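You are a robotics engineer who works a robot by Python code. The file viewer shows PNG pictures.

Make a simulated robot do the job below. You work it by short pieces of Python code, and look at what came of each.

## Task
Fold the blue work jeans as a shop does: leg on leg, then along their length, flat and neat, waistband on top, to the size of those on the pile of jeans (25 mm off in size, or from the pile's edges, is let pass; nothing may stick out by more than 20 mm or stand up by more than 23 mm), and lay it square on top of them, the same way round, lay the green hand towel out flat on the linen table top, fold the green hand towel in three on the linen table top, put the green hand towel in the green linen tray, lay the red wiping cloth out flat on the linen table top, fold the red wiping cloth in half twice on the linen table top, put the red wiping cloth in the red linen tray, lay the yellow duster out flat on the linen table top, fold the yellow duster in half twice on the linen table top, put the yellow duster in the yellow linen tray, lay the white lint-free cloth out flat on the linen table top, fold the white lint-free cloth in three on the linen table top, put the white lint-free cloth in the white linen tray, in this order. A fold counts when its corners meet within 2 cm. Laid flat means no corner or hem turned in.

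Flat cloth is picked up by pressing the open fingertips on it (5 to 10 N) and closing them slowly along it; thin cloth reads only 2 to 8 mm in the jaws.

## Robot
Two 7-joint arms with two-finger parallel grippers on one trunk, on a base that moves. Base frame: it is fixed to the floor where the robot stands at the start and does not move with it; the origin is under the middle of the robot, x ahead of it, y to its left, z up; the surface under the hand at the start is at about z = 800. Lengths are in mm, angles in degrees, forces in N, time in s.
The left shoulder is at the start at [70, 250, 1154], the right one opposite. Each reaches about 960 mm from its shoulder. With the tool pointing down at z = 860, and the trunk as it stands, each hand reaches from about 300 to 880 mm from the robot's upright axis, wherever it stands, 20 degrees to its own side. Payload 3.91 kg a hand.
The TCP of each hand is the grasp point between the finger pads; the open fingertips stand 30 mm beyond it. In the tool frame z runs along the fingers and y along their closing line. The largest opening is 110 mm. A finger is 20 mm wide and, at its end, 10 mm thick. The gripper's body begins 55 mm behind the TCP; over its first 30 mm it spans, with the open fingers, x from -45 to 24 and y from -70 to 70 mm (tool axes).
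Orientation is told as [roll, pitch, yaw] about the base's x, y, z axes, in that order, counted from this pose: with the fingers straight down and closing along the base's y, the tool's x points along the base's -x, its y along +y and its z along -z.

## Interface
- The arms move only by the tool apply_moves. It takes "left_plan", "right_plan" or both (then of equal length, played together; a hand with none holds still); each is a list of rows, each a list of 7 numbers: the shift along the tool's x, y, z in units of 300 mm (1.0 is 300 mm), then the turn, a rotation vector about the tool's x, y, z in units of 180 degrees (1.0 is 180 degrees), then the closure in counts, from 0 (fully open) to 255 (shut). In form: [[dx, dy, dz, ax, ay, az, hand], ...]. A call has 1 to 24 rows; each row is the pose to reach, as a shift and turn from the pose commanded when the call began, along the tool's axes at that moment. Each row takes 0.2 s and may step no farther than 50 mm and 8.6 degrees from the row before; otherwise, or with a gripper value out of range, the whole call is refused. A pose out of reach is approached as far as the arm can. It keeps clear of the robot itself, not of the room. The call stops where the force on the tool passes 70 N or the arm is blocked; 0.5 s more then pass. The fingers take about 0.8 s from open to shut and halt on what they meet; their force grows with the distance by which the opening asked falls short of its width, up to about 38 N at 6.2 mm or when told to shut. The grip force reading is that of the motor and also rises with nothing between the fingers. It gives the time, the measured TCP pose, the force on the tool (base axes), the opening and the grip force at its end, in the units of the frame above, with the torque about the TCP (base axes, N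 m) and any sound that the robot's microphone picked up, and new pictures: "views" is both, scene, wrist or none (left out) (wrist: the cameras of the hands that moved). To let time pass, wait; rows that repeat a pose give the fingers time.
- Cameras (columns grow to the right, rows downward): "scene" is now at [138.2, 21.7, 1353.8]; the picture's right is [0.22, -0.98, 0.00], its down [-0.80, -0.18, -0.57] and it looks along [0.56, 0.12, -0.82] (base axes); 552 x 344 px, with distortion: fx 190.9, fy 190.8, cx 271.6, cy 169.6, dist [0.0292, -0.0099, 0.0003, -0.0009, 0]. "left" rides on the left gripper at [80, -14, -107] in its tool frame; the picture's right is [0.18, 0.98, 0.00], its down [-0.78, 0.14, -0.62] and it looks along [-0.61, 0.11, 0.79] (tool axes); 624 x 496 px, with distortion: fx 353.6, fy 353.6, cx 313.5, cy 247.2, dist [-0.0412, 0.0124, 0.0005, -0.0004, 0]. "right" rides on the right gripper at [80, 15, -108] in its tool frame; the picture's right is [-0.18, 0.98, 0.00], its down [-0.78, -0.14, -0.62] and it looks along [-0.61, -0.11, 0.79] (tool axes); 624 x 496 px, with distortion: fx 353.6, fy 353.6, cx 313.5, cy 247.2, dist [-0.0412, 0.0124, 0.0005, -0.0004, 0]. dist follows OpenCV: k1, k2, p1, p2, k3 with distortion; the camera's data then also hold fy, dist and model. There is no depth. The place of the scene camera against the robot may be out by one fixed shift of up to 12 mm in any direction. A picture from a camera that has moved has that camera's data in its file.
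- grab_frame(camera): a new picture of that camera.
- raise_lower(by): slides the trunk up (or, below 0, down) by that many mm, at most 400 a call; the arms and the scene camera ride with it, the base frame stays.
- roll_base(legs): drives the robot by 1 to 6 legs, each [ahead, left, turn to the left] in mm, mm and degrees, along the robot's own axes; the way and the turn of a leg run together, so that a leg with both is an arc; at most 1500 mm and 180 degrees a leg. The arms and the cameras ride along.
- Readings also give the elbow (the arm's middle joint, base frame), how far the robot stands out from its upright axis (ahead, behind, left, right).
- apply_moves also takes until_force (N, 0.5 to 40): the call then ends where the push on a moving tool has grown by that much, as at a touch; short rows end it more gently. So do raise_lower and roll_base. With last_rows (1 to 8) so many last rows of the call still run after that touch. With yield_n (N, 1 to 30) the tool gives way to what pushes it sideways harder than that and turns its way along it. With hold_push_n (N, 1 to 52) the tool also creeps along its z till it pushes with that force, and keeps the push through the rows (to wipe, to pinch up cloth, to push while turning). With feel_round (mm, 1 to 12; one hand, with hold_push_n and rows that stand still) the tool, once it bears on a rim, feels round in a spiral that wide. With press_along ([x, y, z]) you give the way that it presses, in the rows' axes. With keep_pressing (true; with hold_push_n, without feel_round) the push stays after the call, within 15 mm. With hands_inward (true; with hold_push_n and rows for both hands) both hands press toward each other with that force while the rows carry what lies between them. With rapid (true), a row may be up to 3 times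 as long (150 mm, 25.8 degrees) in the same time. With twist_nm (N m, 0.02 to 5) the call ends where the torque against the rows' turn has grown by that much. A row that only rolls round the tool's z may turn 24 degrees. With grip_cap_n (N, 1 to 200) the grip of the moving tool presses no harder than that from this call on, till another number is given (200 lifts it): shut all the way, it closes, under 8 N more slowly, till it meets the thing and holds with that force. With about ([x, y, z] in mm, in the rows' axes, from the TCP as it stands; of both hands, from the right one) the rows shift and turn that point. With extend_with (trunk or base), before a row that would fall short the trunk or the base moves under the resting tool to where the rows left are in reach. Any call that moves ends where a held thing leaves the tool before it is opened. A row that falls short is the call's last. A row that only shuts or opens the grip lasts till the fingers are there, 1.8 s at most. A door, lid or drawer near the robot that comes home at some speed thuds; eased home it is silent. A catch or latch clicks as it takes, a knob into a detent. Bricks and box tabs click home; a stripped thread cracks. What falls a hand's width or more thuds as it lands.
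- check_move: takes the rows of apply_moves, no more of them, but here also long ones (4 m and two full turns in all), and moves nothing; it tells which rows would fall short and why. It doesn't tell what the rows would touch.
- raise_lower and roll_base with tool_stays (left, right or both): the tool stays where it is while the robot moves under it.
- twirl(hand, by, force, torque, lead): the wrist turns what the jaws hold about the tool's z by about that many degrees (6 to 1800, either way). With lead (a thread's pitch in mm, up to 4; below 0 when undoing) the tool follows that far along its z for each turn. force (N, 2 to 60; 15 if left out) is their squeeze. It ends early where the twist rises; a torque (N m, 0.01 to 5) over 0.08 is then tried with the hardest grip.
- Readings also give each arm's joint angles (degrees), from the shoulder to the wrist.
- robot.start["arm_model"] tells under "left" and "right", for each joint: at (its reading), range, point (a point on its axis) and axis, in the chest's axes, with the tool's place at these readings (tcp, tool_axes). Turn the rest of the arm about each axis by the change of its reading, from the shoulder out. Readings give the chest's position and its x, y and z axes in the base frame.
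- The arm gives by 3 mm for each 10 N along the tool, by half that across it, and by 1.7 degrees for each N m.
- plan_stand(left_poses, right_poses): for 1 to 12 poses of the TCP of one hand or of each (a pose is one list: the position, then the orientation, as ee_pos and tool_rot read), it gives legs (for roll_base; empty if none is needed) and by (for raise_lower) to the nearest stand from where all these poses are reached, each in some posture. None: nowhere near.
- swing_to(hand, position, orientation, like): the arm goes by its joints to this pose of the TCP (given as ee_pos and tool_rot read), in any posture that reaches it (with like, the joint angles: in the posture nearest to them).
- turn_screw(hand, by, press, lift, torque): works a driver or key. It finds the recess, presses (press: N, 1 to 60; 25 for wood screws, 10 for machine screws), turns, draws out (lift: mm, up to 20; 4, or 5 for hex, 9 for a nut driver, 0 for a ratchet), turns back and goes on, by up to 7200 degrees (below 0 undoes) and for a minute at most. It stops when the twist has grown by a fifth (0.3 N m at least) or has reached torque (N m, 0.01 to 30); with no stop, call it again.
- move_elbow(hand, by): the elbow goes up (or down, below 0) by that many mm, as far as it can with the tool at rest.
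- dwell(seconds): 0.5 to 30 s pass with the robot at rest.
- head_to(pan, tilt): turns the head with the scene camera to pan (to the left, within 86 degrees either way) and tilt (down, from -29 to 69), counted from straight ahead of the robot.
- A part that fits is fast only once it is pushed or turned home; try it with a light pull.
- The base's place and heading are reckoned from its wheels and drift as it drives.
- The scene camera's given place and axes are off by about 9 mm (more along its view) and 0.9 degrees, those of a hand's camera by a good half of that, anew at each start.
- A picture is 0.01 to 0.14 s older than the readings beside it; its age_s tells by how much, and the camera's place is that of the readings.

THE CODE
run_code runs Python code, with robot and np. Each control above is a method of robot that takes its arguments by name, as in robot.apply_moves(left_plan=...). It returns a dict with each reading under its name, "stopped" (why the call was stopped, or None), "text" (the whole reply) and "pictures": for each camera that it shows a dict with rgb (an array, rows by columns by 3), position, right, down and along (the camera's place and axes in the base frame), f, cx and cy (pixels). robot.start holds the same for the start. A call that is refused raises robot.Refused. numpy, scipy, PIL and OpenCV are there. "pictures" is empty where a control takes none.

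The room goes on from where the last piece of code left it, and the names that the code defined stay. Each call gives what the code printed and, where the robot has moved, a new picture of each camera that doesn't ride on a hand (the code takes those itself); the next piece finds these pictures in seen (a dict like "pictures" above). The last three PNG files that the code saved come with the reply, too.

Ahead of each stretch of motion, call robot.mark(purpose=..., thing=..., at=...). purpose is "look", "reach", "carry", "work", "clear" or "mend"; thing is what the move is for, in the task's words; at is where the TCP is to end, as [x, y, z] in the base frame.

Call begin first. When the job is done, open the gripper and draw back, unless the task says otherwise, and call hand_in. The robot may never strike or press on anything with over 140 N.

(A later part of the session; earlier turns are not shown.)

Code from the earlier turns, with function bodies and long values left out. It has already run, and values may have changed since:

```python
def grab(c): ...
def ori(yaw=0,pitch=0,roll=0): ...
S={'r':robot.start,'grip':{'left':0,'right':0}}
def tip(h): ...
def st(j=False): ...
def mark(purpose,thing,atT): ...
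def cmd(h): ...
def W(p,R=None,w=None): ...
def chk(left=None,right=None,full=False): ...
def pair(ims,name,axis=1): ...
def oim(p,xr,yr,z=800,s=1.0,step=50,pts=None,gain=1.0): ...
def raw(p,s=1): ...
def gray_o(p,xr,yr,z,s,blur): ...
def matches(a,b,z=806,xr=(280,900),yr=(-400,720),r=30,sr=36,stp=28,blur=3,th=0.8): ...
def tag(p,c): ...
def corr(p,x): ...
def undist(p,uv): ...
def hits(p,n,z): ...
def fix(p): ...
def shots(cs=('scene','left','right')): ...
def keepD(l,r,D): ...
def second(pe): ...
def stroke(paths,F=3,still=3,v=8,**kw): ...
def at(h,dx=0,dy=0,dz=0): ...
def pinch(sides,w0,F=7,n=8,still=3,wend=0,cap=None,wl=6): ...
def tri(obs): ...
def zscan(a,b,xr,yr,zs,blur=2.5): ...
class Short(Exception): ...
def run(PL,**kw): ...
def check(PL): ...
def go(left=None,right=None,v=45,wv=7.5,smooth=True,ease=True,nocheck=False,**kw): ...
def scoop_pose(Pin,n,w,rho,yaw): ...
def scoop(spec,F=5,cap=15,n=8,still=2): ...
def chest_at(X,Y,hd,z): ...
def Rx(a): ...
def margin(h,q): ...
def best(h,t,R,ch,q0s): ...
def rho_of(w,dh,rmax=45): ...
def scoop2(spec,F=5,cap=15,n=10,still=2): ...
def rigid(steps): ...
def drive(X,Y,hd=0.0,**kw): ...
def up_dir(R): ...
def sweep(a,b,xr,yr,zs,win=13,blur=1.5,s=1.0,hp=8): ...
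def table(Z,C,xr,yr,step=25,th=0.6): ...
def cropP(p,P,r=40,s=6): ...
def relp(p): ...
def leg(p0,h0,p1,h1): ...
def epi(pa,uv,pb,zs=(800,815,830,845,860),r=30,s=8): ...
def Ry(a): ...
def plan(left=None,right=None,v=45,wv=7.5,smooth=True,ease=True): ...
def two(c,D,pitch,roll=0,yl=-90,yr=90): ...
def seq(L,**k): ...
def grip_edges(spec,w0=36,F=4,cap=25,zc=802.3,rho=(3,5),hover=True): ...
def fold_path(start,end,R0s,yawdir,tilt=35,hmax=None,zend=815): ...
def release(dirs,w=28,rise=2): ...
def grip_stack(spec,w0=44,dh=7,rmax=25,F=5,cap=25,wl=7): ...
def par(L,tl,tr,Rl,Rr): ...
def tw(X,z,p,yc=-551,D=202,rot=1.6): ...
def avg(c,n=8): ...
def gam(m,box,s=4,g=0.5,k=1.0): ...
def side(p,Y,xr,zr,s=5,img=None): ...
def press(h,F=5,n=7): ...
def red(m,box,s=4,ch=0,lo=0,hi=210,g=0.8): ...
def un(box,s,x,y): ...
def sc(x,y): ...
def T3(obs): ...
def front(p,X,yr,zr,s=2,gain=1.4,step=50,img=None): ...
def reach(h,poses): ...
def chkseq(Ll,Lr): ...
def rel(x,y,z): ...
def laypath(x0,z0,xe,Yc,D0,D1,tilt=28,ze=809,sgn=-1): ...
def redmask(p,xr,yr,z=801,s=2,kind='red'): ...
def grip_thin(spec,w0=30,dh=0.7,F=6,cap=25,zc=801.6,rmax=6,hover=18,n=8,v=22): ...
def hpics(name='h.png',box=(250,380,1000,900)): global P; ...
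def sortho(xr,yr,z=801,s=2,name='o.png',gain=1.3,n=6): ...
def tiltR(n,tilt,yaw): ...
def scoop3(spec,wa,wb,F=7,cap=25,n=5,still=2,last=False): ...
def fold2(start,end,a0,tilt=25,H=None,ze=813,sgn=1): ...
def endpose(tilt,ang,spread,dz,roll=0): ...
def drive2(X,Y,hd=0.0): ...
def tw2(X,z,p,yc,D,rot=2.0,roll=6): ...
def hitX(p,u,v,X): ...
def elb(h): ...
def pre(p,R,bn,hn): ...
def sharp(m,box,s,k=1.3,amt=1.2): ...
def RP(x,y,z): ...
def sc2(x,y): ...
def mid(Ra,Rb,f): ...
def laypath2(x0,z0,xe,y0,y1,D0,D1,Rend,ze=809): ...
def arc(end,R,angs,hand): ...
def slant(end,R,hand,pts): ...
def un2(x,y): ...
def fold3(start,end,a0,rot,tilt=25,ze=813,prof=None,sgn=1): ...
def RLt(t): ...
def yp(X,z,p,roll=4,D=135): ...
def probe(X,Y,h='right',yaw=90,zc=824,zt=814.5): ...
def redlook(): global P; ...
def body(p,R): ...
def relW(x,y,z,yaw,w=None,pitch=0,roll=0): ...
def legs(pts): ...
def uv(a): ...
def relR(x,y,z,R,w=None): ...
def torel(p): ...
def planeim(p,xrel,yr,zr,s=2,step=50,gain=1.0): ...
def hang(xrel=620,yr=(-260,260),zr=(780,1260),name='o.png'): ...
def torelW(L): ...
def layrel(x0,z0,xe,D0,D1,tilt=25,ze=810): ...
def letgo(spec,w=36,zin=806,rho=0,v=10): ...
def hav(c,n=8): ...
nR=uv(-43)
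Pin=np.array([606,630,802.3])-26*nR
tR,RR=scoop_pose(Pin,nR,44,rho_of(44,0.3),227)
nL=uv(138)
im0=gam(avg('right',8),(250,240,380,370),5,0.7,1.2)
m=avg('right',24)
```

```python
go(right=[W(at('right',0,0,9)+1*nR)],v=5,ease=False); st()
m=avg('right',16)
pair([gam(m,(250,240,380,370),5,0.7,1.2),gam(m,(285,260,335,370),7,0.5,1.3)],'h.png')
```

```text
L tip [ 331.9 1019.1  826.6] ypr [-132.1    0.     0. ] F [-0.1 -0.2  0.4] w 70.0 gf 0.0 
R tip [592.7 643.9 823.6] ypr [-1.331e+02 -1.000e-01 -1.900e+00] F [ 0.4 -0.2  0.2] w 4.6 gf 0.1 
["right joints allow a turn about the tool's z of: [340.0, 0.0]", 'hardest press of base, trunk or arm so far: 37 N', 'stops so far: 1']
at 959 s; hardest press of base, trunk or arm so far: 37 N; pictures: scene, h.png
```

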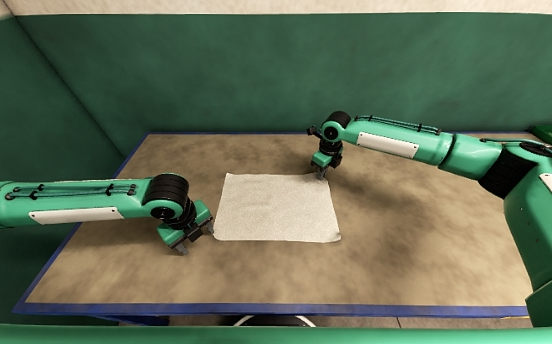

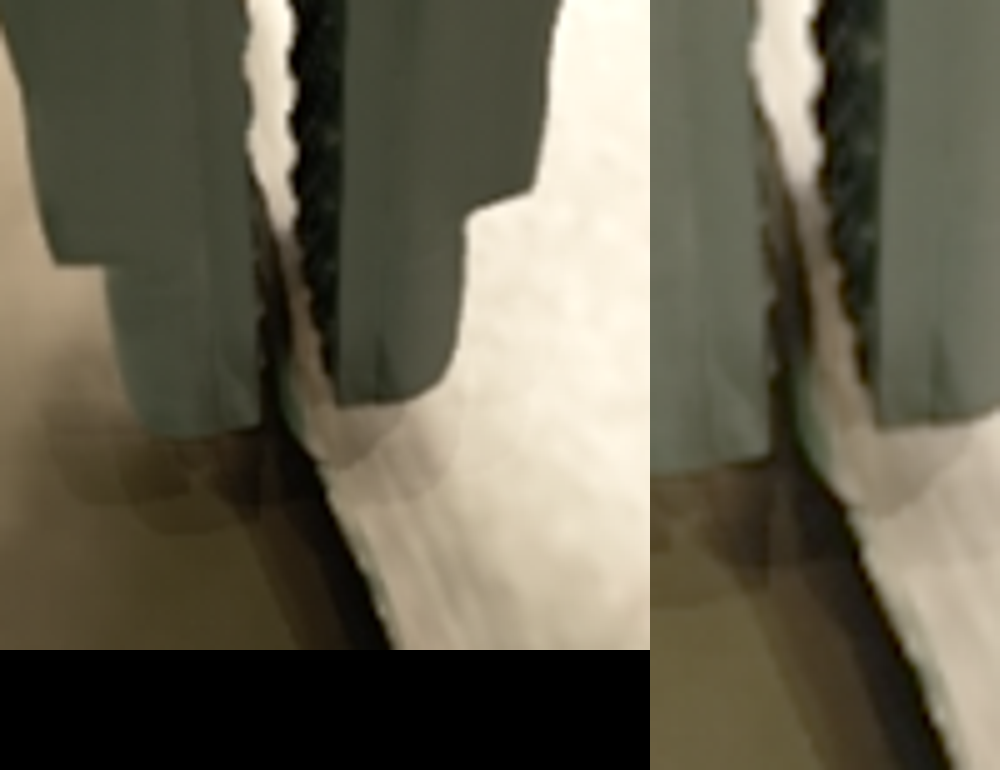

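```python
Pin=at('right'); Pin[2]=802.6; Pin=Pin-2.3*nR-7*nR
R_=cmd('right')[1]
go(right=[W(np.r_[at('right')[:2],812]),W(Pin+2.3*nR+3*nR+[0,0,4]),W(Pin+2.3*nR)],v=6,ease=False)
im0=gam(avg('right',8),(250,240,380,370),5,0.7,1.2)
L=[]
for w in (14,26,36):
    t,R=scoop_pose(Pin,nR,w,0,227); L.append(W(t,R,w))
go(right=L,v=8,ease=False); st()
pair([im0,gam(avg('right',8),(250,240,400,390),5,0.7,1.2)],'h.png')
```

```text
L tip [ 331.9 1019.1  826.5] ypr [-132.1    0.     0. ] F [ 0.6 -0.1 -0.7] w 70.0 gf 0.0 
R tip [597.6 639.8 801.8] ypr [-1.332e+02 -2.000e-01  1.000e-01] F [-0.8 -0.4 -0.8] w 35.7 gf 0.0 
["right joints allow a turn about the tool's z of: [350.0, 0.0]", 'hardest press of base, trunk or arm so far: 37 N', 'stops so far: 1']
at 961 s; hardest press of base, trunk or arm so far: 37 N; pictures: scene, h.png
```

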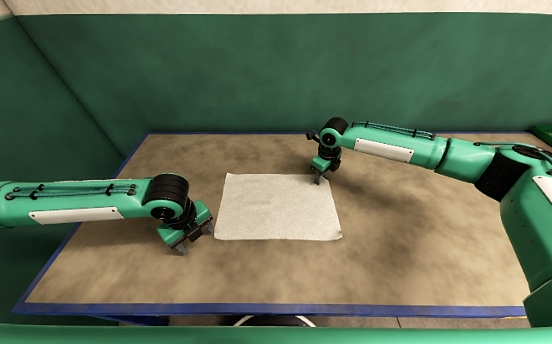

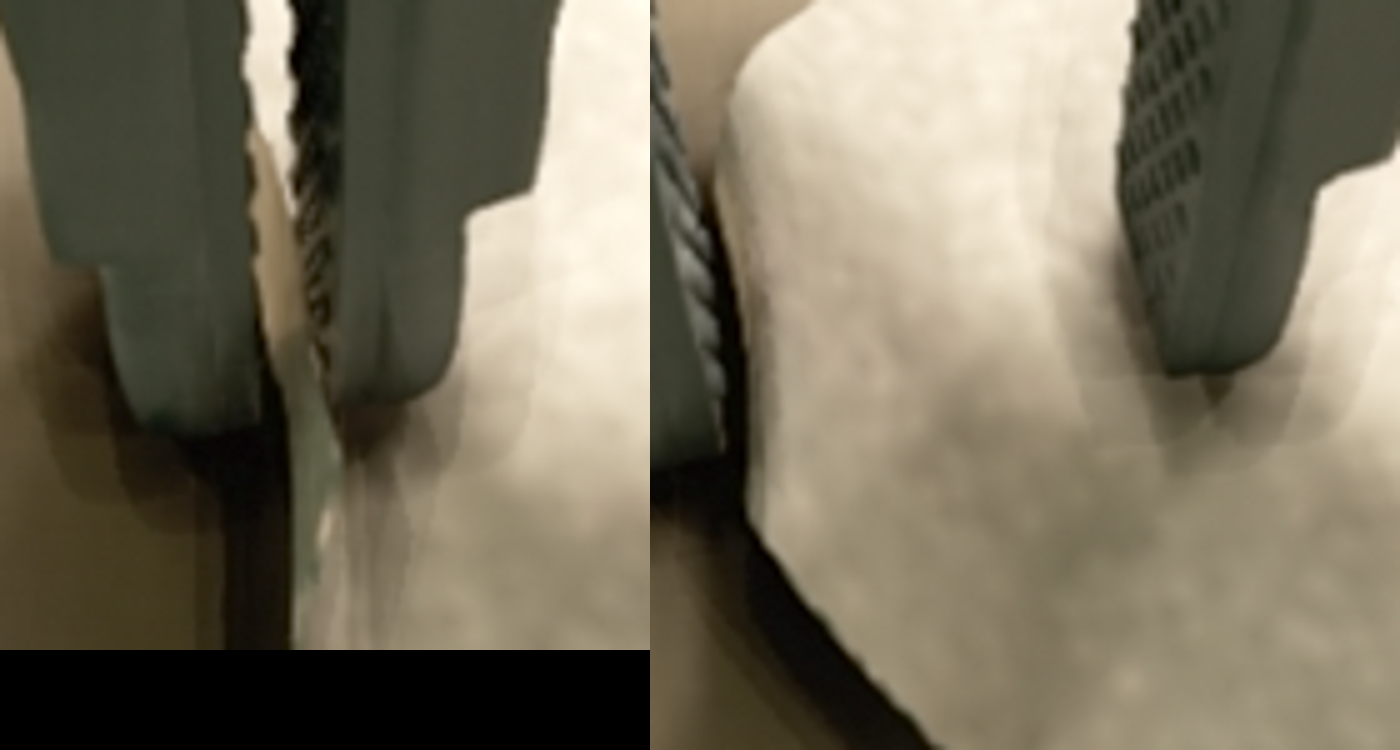

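```python
qr0=hav('right'); ql1=hav('left')
mark('mend','white lint-free cloth',[612,626,856])
go(right=[W(at('right',0,0,14)+4*nR,None,42),W(at('right',0,0,26)+34*nR,None,70)],v=20,ease=False); st()
qr1=hav('right')
a=gam(avg('right',12),(320,250,450,380),6,1.0,1.15)
pair([a,gam(avg('left',12),(150,240,280,370),6,1.0,1.15)],'h.png')
pair([oim(qr0,(560,640),(600,680),801.5,8,10),oim(qr1,(560,640),(600,680),801.5,8,10),oim(ql1,(320,400),(950,1030),801.5,8,10)],'o.png')
```

```text
L tip [ 332.  1018.9  826.5] ypr [-132.1    0.     0. ] F [ 0.7 -0.  -0.2] w 70.0 gf 0.1 
R tip [624.7 615.8 828.4] ypr [-133.1   -0.3    0. ] F [-0.8 -0.5  0.5] w 70.2 gf 0.0 
["right joints allow a turn about the tool's z of: [360.0, 0.0]", 'hardest press of base, trunk or arm so far: 37 N', 'stops so far: 1']
at 962 s; hardest press of base, trunk or arm so far: 37 N; pictures: scene, h.png, o.png
```

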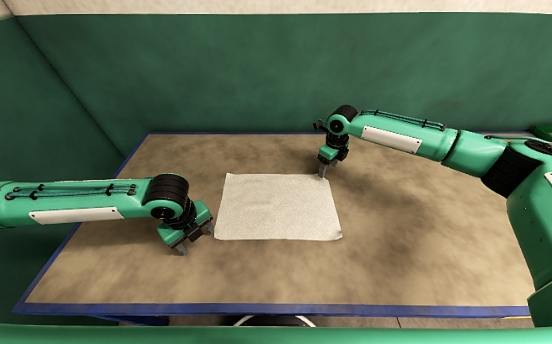

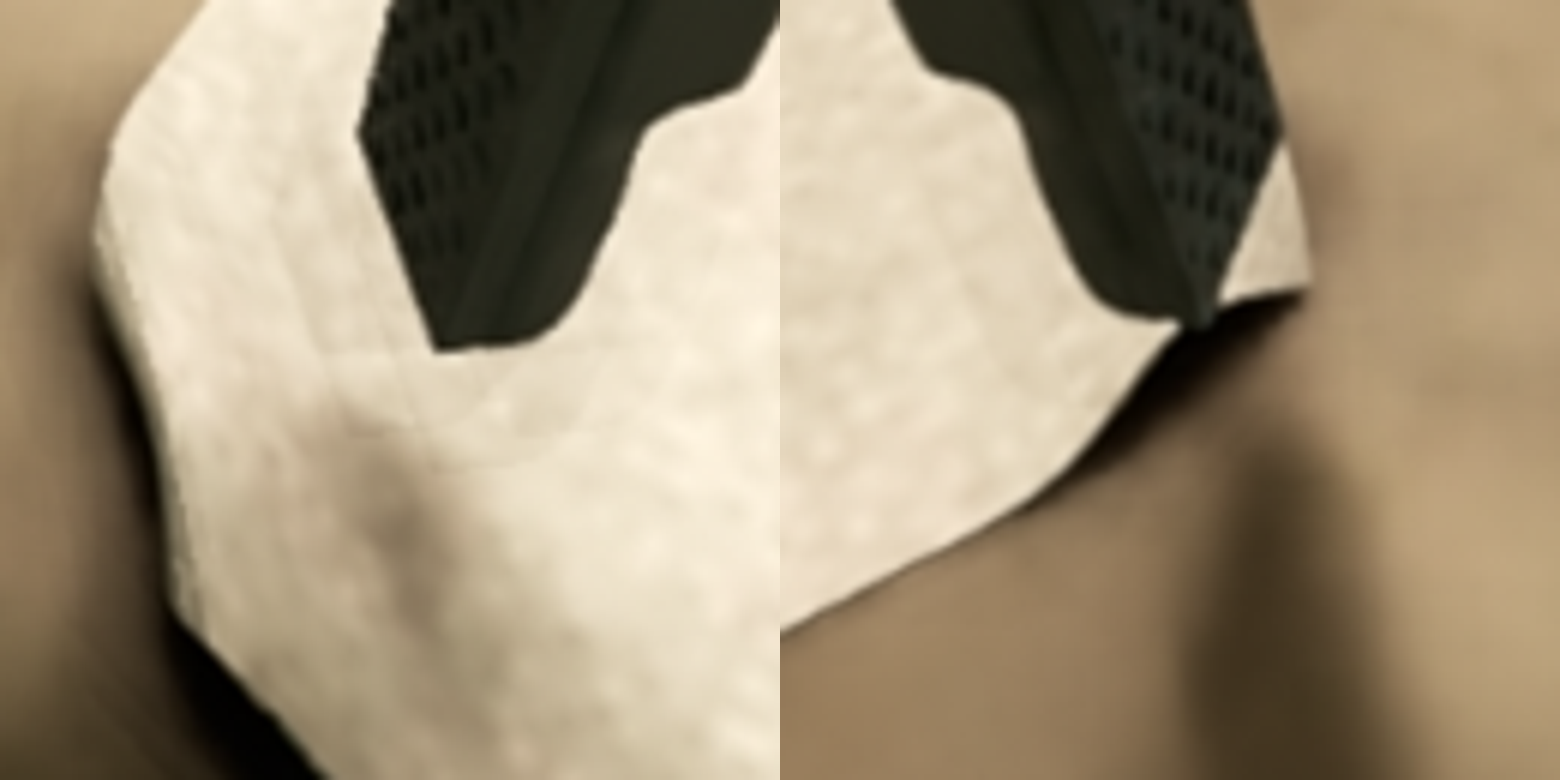

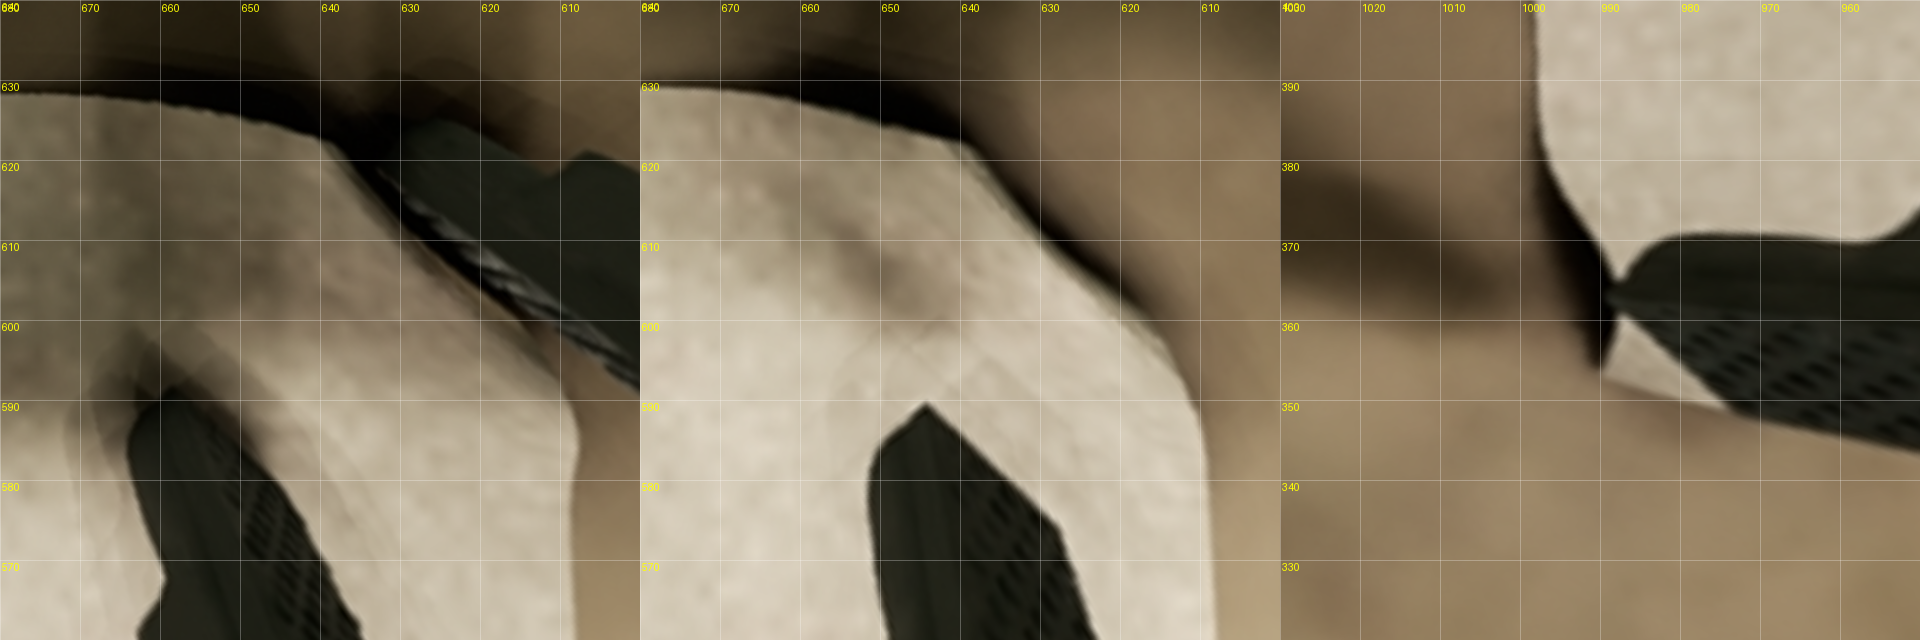

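```python
fm=np.array([609,627,802.3])
Pin=fm-86*nR
tR,RR=scoop_pose(Pin,nR,50,0,227)
mark('mend','white lint-free cloth',tR+[0,0,30])
go(right=[W(tR+25*nR+[0,0,28],RR,56),W(tR+[0,0,12],RR,50),W(tR,RR,50)],v=22,ease=False)
im0=gam(avg('right',6),(130,220,430,440),3,0.9,1.1)
r=scoop3({'right':(nR,0.0,10,227)},50,14,F=6,cap=200,n=5,still=4,last=False); st()
pair([im0,gam(avg('right',6),(130,220,430,440),3,0.9,1.1)],'h.png')
```

```text
L tip [ 331.8 1019.2  826.5] ypr [-1.321e+02  0.000e+00  1.000e-01] F [-0.5  0.6  0.1] w 70.0 gf 0.0 
R tip [550.8 681.6 801.3] ypr [-133.     0.2    0.2] F [1.6 0.1 5.7] w 14.0 gf 0.1 
["right joints allow a turn about the tool's z of: [340.0, -10.0]", 'hardest press of base, trunk or arm so far: 37 N', 'stops so far: 1']
at 966 s; hardest press of base, trunk or arm so far: 37 N; pictures: scene, h.png
```

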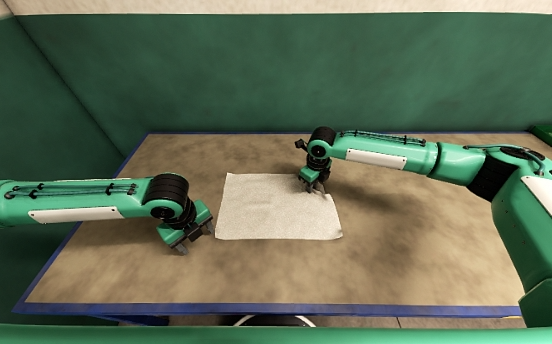

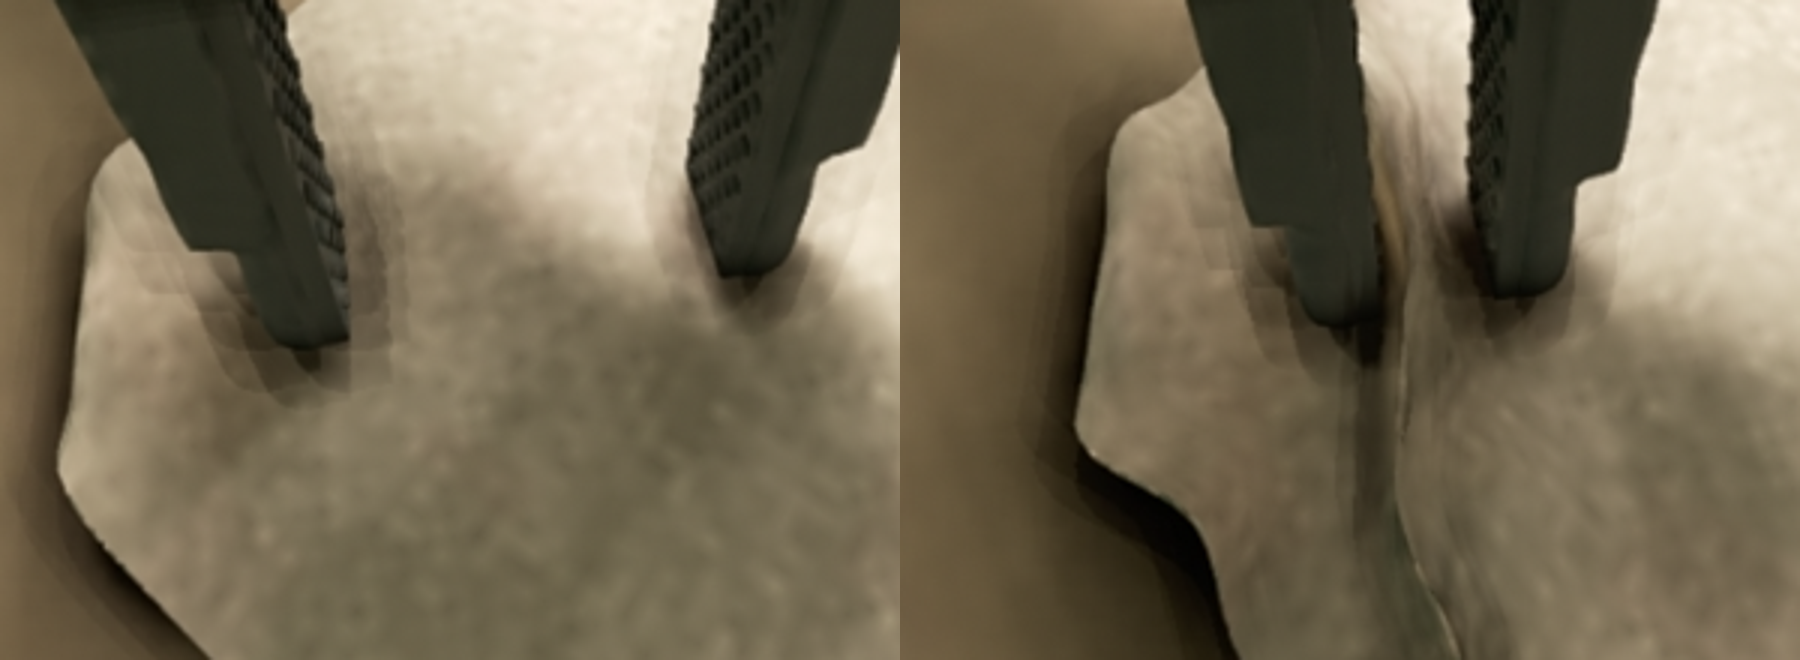

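```python
mark('mend','white lint-free cloth',[560,618,865])
go(right=[W(at('right',0,0,10)+4*nR,None,26),W([560,650,838],ori(205),44),W([560,612,838],ori(183),50)],v=25); st()
q=hav('right')
pair([gam(avg('right',8),(150,170,500,480),3,0.9,1.1),oim(q,(480,660),(560,720),801.5,5,20)],'h.png')
q=sortho((300,750),(540,1080),802,2,'o.png',gain=1.0)
```

```text
L tip [ 331.9 1018.9  826.6] ypr [-132.1    0.     0. ] F [ 1.5 -0.2 -0.3] w 70.0 gf 0.1 
R tip [558.5 610.9 837.4] ypr [-177.1   -0.3   -0.3] F [-0.   0.5 -0.1] w 50.2 gf 0.1 
["right joints allow a turn about the tool's z of: [300.0, -50.0]", 'hardest press of base, trunk or arm so far: 37 N', 'stops so far: 1']
at 968 s; hardest press of base, trunk or arm so far: 37 N; pictures: scene, h.png, o.png
```

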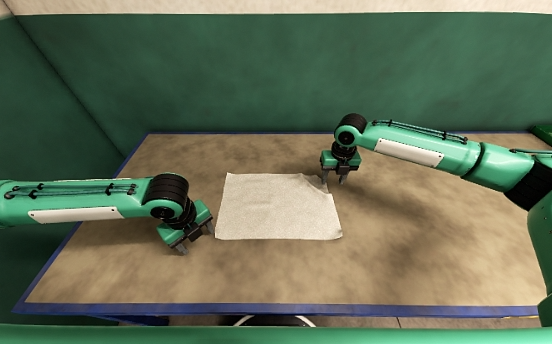

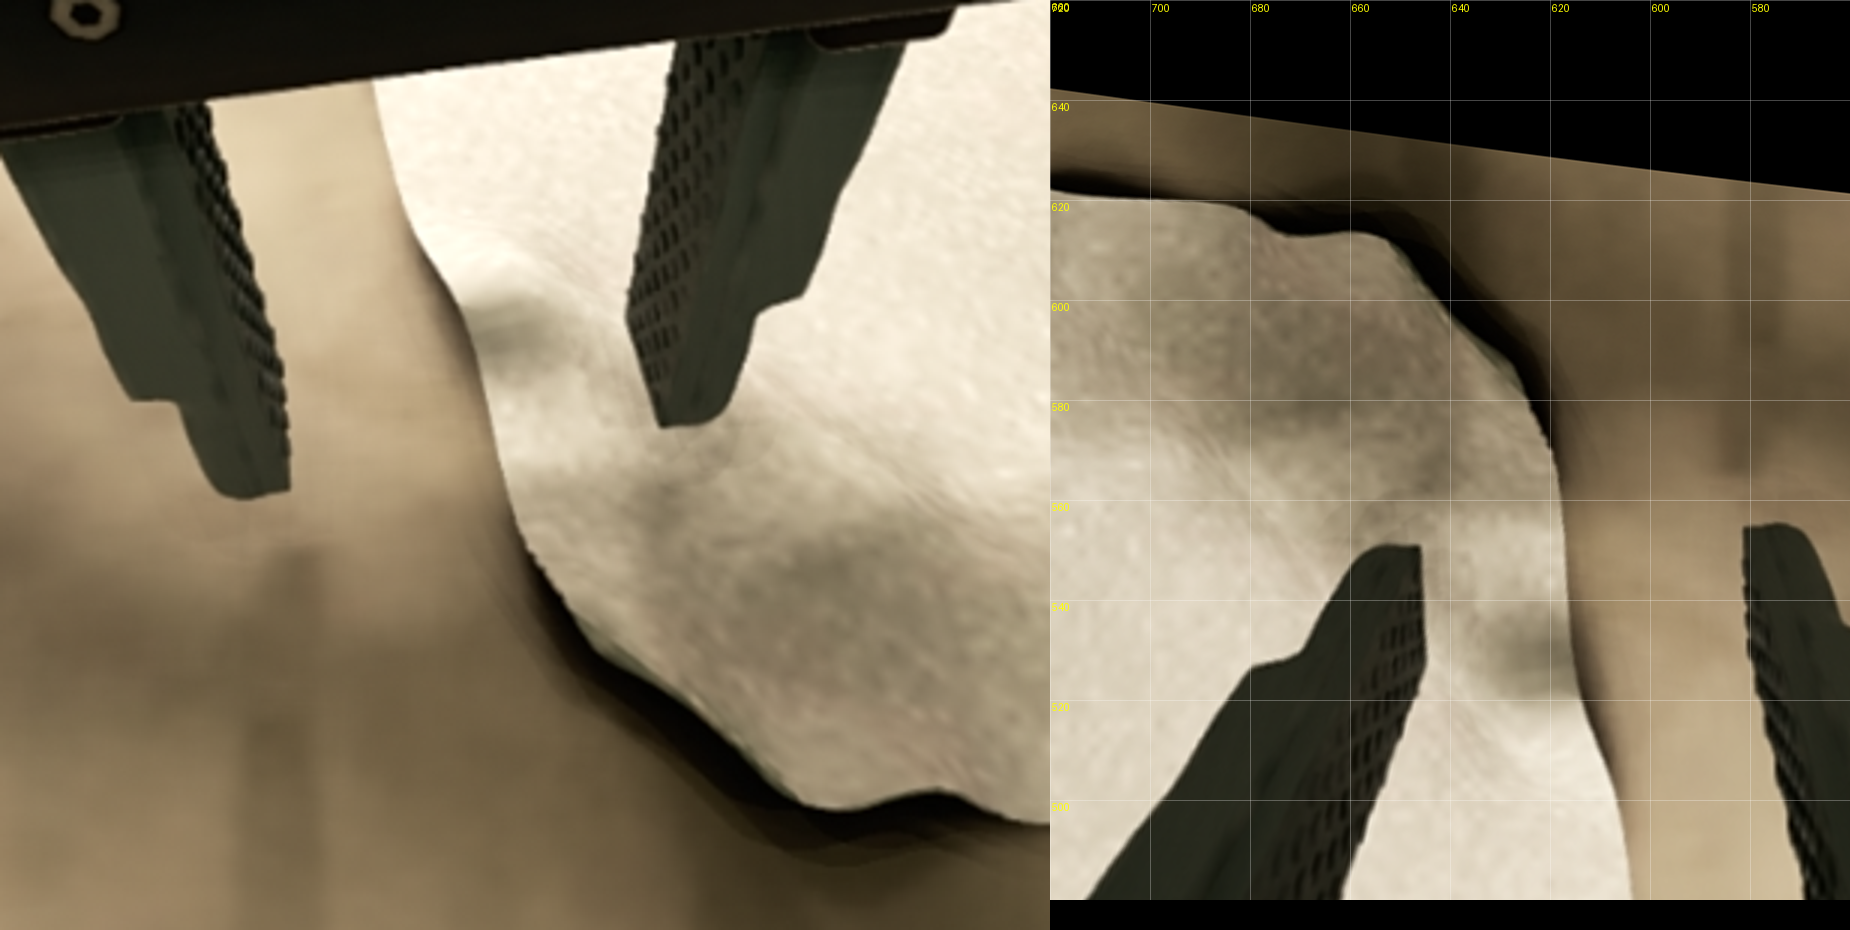

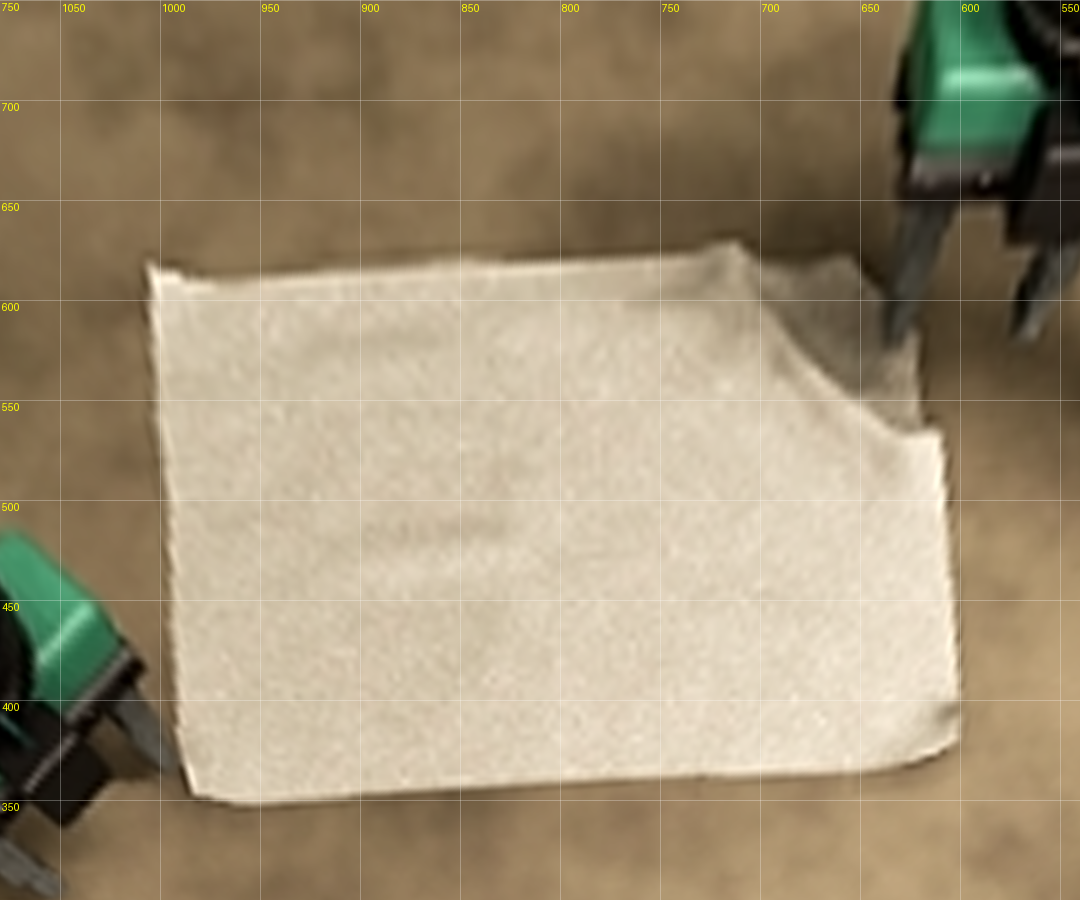

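```python
nNR=uv(-132)
mark('mend','white lint-free cloth',[378,612,870])
Lw=[W([345,990,860],ori(-120),60),W([375,800,880],ori(-80),50),W([372,607,838],ori(-42),46)]
chk(Lw)
go(left=Lw); st(True)
q=hav('left')
pair([gam(avg('left',8),(130,190,430,450),3,0.9,1.1),oim(q,(330,460),(560,690),801.5,6,10)],'h.png')
```

```text
14 rows; every row is in reach
L tip [373.9 606.4 837.4] ypr [-42.1   0.    0. ] F [ 0.3  0.1 -0.3] w 46.2 gf 0.0 [ 73  -9 -90  95  73 -94  58]
R tip [560.3 611.1 836.3] ypr [-176.9   -0.3   -0.2] F [-0.6 -0.7 -0.5] w 50.2 gf 0.0 [  76   43  -86  103   79  -87 -120]
["left joints allow a turn about the tool's z of: [230.0, -120.0]", 'hardest press of base, trunk or arm so far: 37 N', 'stops so far: 1']
at 972 s; hardest press of base, trunk or arm so far: 37 N; pictures: scene, h.png
```

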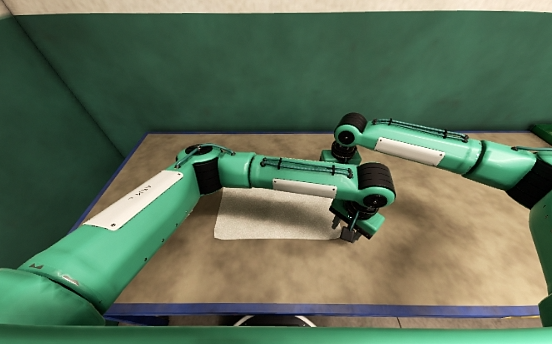

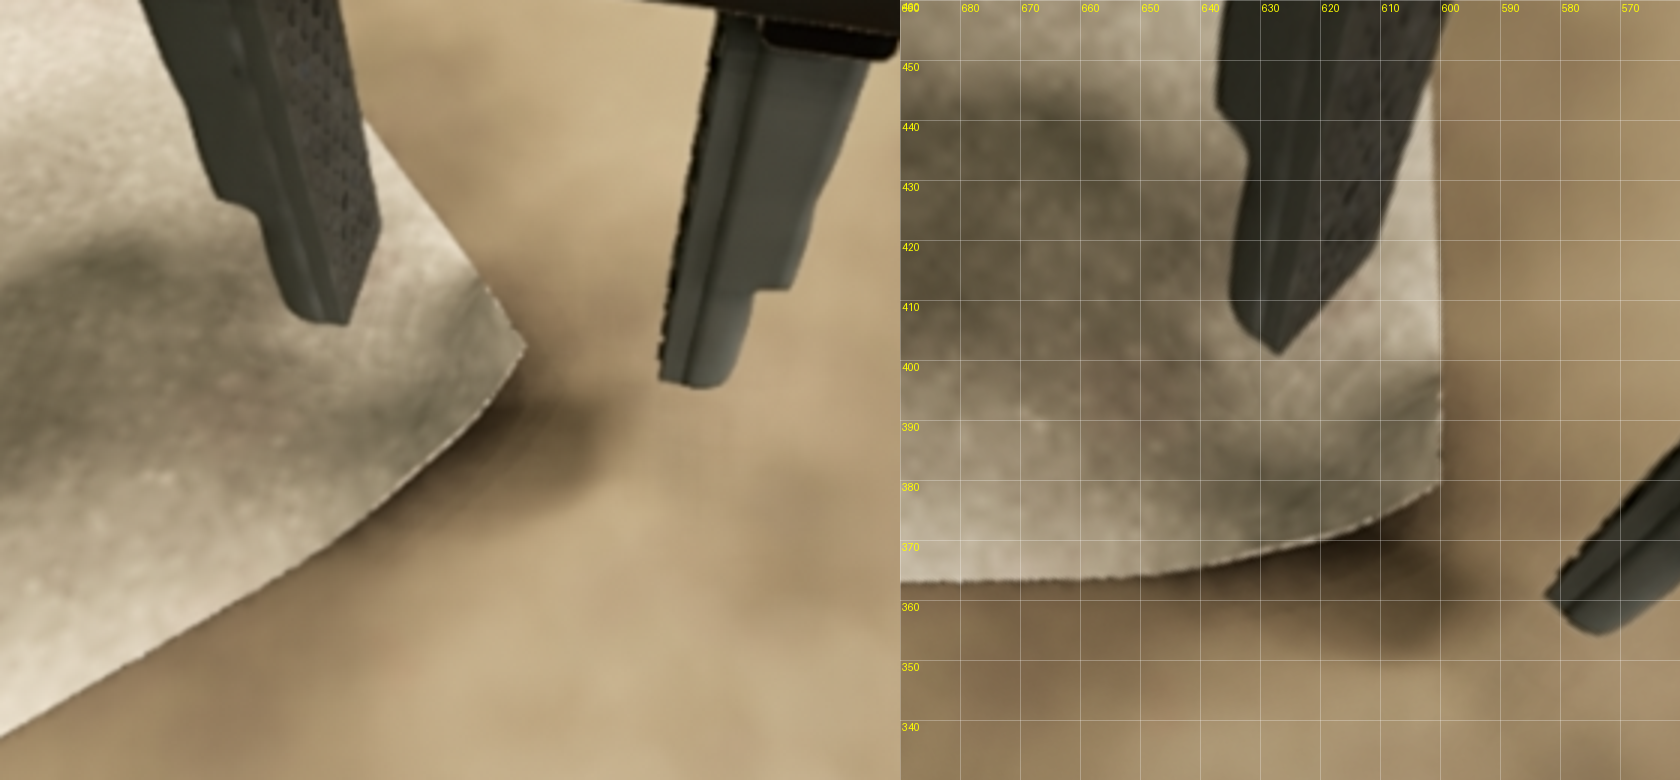

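```python
tL,RL=scoop_pose(np.array([365,598.5,802.5])-14*nNR,nNR,40,-3,-42)
nH=uv(-87); PinH=np.array([526,639,802.6])
tR,RR=scoop_pose(PinH,nH,44,rho_of(44,0.2),183)
mark('mend','white lint-free cloth',tR+[0,0,30])
go(left=[W(tL+[1,1,20],RL,40),W(tL,RL,40)],right=[W(tR+[3,0,18],RR,44),W(tR,RR,44)],v=18,ease=False)
p_,R_=cmd('left'); r=run({'left':[(p_,R_,S['grip']['left'])]*5},hold_push_n=5,keep_pressing=True)
r=scoop3({'right':(nH,0.2,10,183)},44,7,F=5,cap=200,n=5,still=4,last=False); st()
pair([gam(avg('left',8),(130,190,430,450),3,0.9,1.1),gam(avg('right',8),(180,220,480,480),3,0.8,1.1)],'h.png')
```

```text
L tip [361.  595.6 802.4] ypr [-42.1  -0.1  -2.6] F [-0.1  0.   4.8] w 40.1 gf 0.1 
R tip [524.8 636.5 801.5] ypr [-1.774e+02  1.000e-01 -9.000e-01] F [-0.6 -0.9  4. ] w 6.7 gf 0.8 
["right joints allow a turn about the tool's z of: [300.0, -60.0]", 'hardest press of base, trunk or arm so far: 37 N', 'stops so far: 1']
at 978 s; hardest press of base, trunk or arm so far: 37 N; pictures: scene, h.png
```

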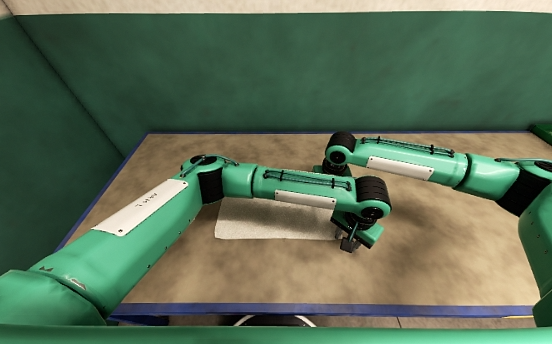

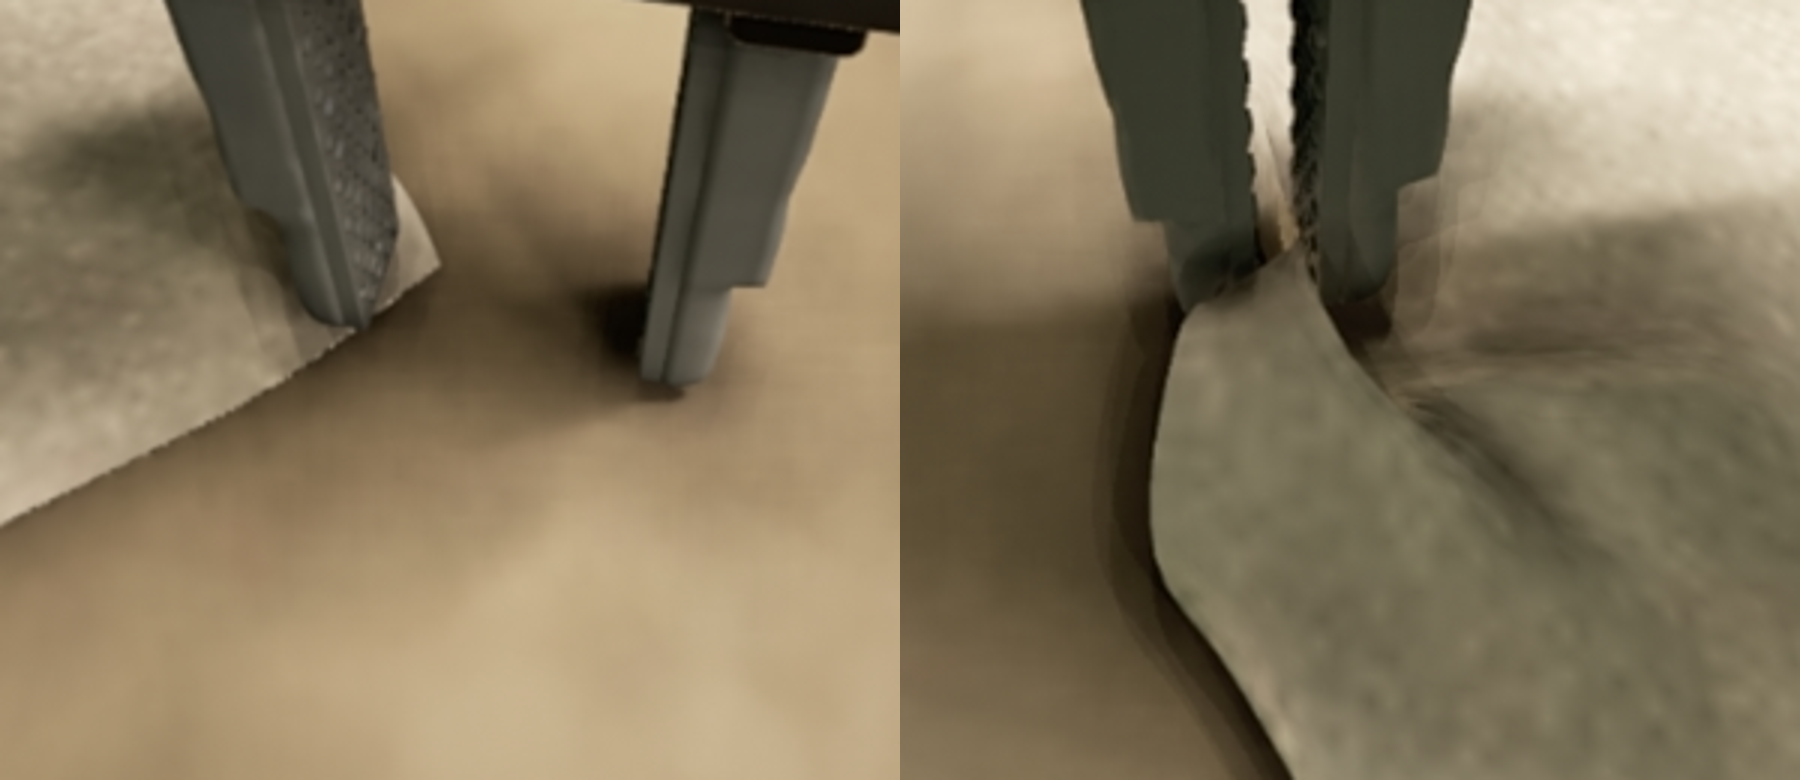

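```python
tH=uv(3)
mark('mend','white lint-free cloth',at('right',22,0,34))
p0=tip('right'); p0[2]=803.5
go(right=[W(p0+2*tH+1*nH),W(p0+22*tH+2*nH+[0,0,1])],v=6,ease=False); st()
pair([gam(avg('right',8),(180,220,480,496),3,0.8,1.1),gam(avg('right',12),(265,240,355,380),6,0.6,1.3)],'h.png')
```

```text
L tip [361.1 595.7 802.4] ypr [-42.1   0.   -2.6] F [-1.  -0.   3.8] w 40.1 gf 0.1 
R tip [546.8 634.8 803.2] ypr [-1.774e+02  1.000e-01 -9.000e-01] F [ 0.  -1.  -0.4] w 6.6 gf 0.1 
["right joints allow a turn about the tool's z of: [300.0, -50.0]", 'hardest press of base, trunk or arm so far: 37 N', 'stops so far: 1']
at 979 s; hardest press of base, trunk or arm so far: 37 N; pictures: scene, h.png
```

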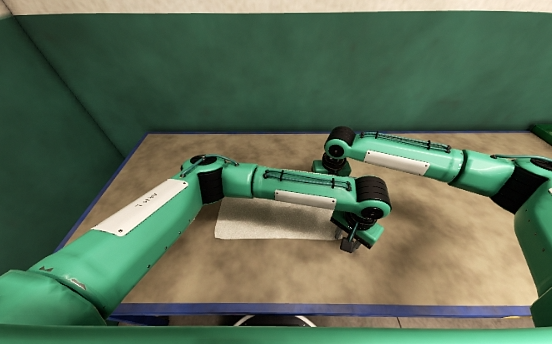

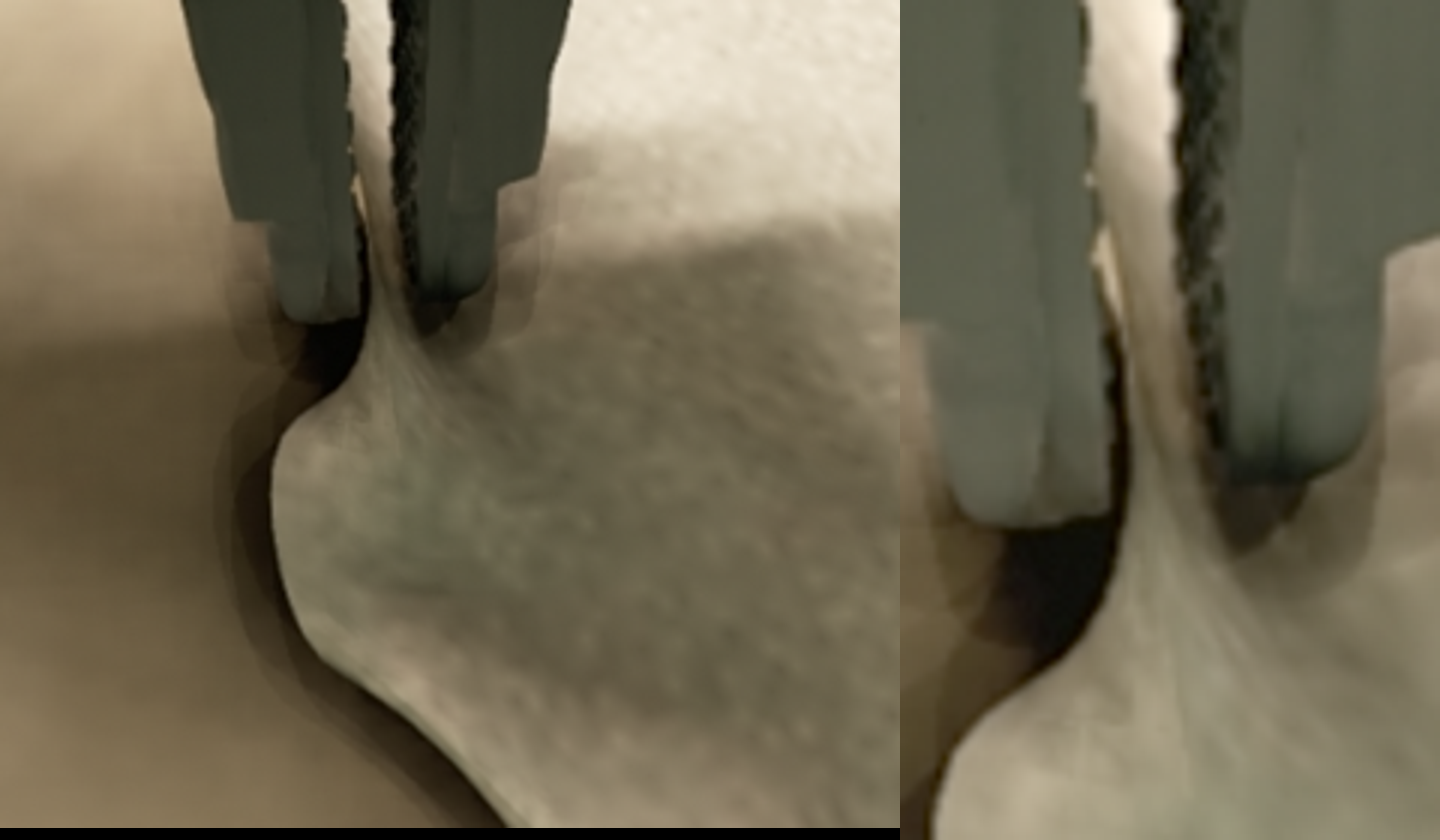

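```python
p_,R_=cmd('right')
r=run({'right':[(p_,R_,255.)]*2},grip_cap_n=200); st()
mark('mend','white lint-free cloth',at('right',-14,12,85))
go(right=[W(at('right',-2,2,20)),W(at('right',-14,12,55))],v=14); st()
pair([gam(avg('right',8),(150,200,500,496),3,0.8,1.1)],'h.png')
raw(grab('scene'),5).crop((1300,650,1900,1250)).save('s.png')
```

```text
L tip [361.1 595.6 802.4] ypr [-42.1  -0.1  -2.6] F [-0.6  0.3  5.4] w 40.1 gf 0.0 
R tip [546.7 635.1 803.3] ypr [-177.4    0.    -0.9] F [ 0.6 -0.6  0.1] w 1.5 gf 33.6 
["right joints allow a turn about the tool's z of: [300.0, -50.0]", 'hardest press of base, trunk or arm so far: 37 N', 'stops so far: 1']
L tip [361.3 595.8 802.5] ypr [-42.1  -0.1  -2.5] F [ 1.6 -0.1  4.4] w 40.2 gf 0.5 
R tip [531.9 646.6 858.3] ypr [-177.4    0.    -0.9] F [-1.3  0.2 -1. ] w 1.5 gf 32.3 
["right joints allow a turn about the tool's z of: [290.0, -60.0]", 'hardest press of base, trunk or arm so far: 37 N', 'stops so far: 1']
at 982 s; hardest press of base, trunk or arm so far: 37 N; pictures: scene, h.png, s.png
```

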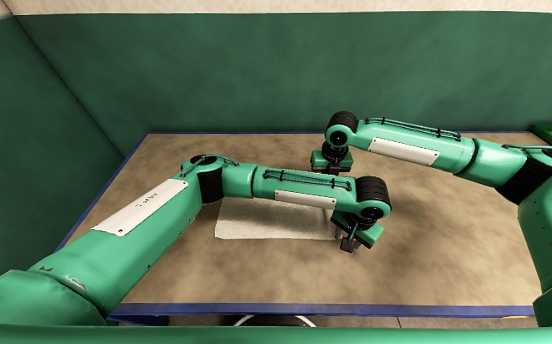

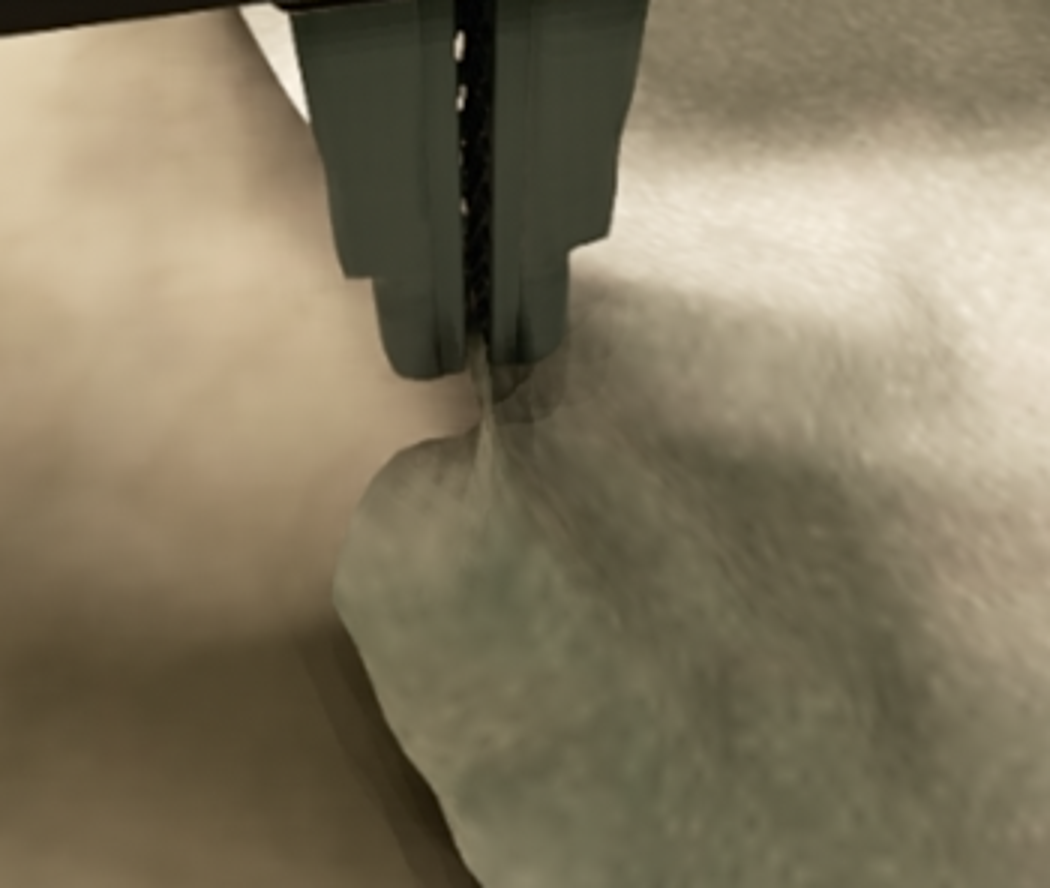

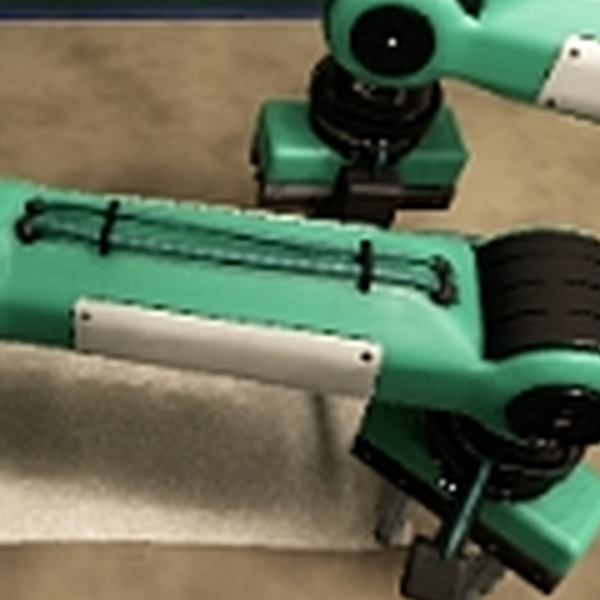

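```python
pair([gam(avg('left',8),(0,0,624,496),1,0.8,1.1),gam(avg('right',8),(0,0,624,496),1,0.8,1.1)],'h.png')
gam(avg('left',16),(0,90,200,250),6,0.8,1.1).save('z.png')
```

```text
at 982 s; hardest press of base, trunk or arm so far: 37 N; pictures: h.png, z.png
```

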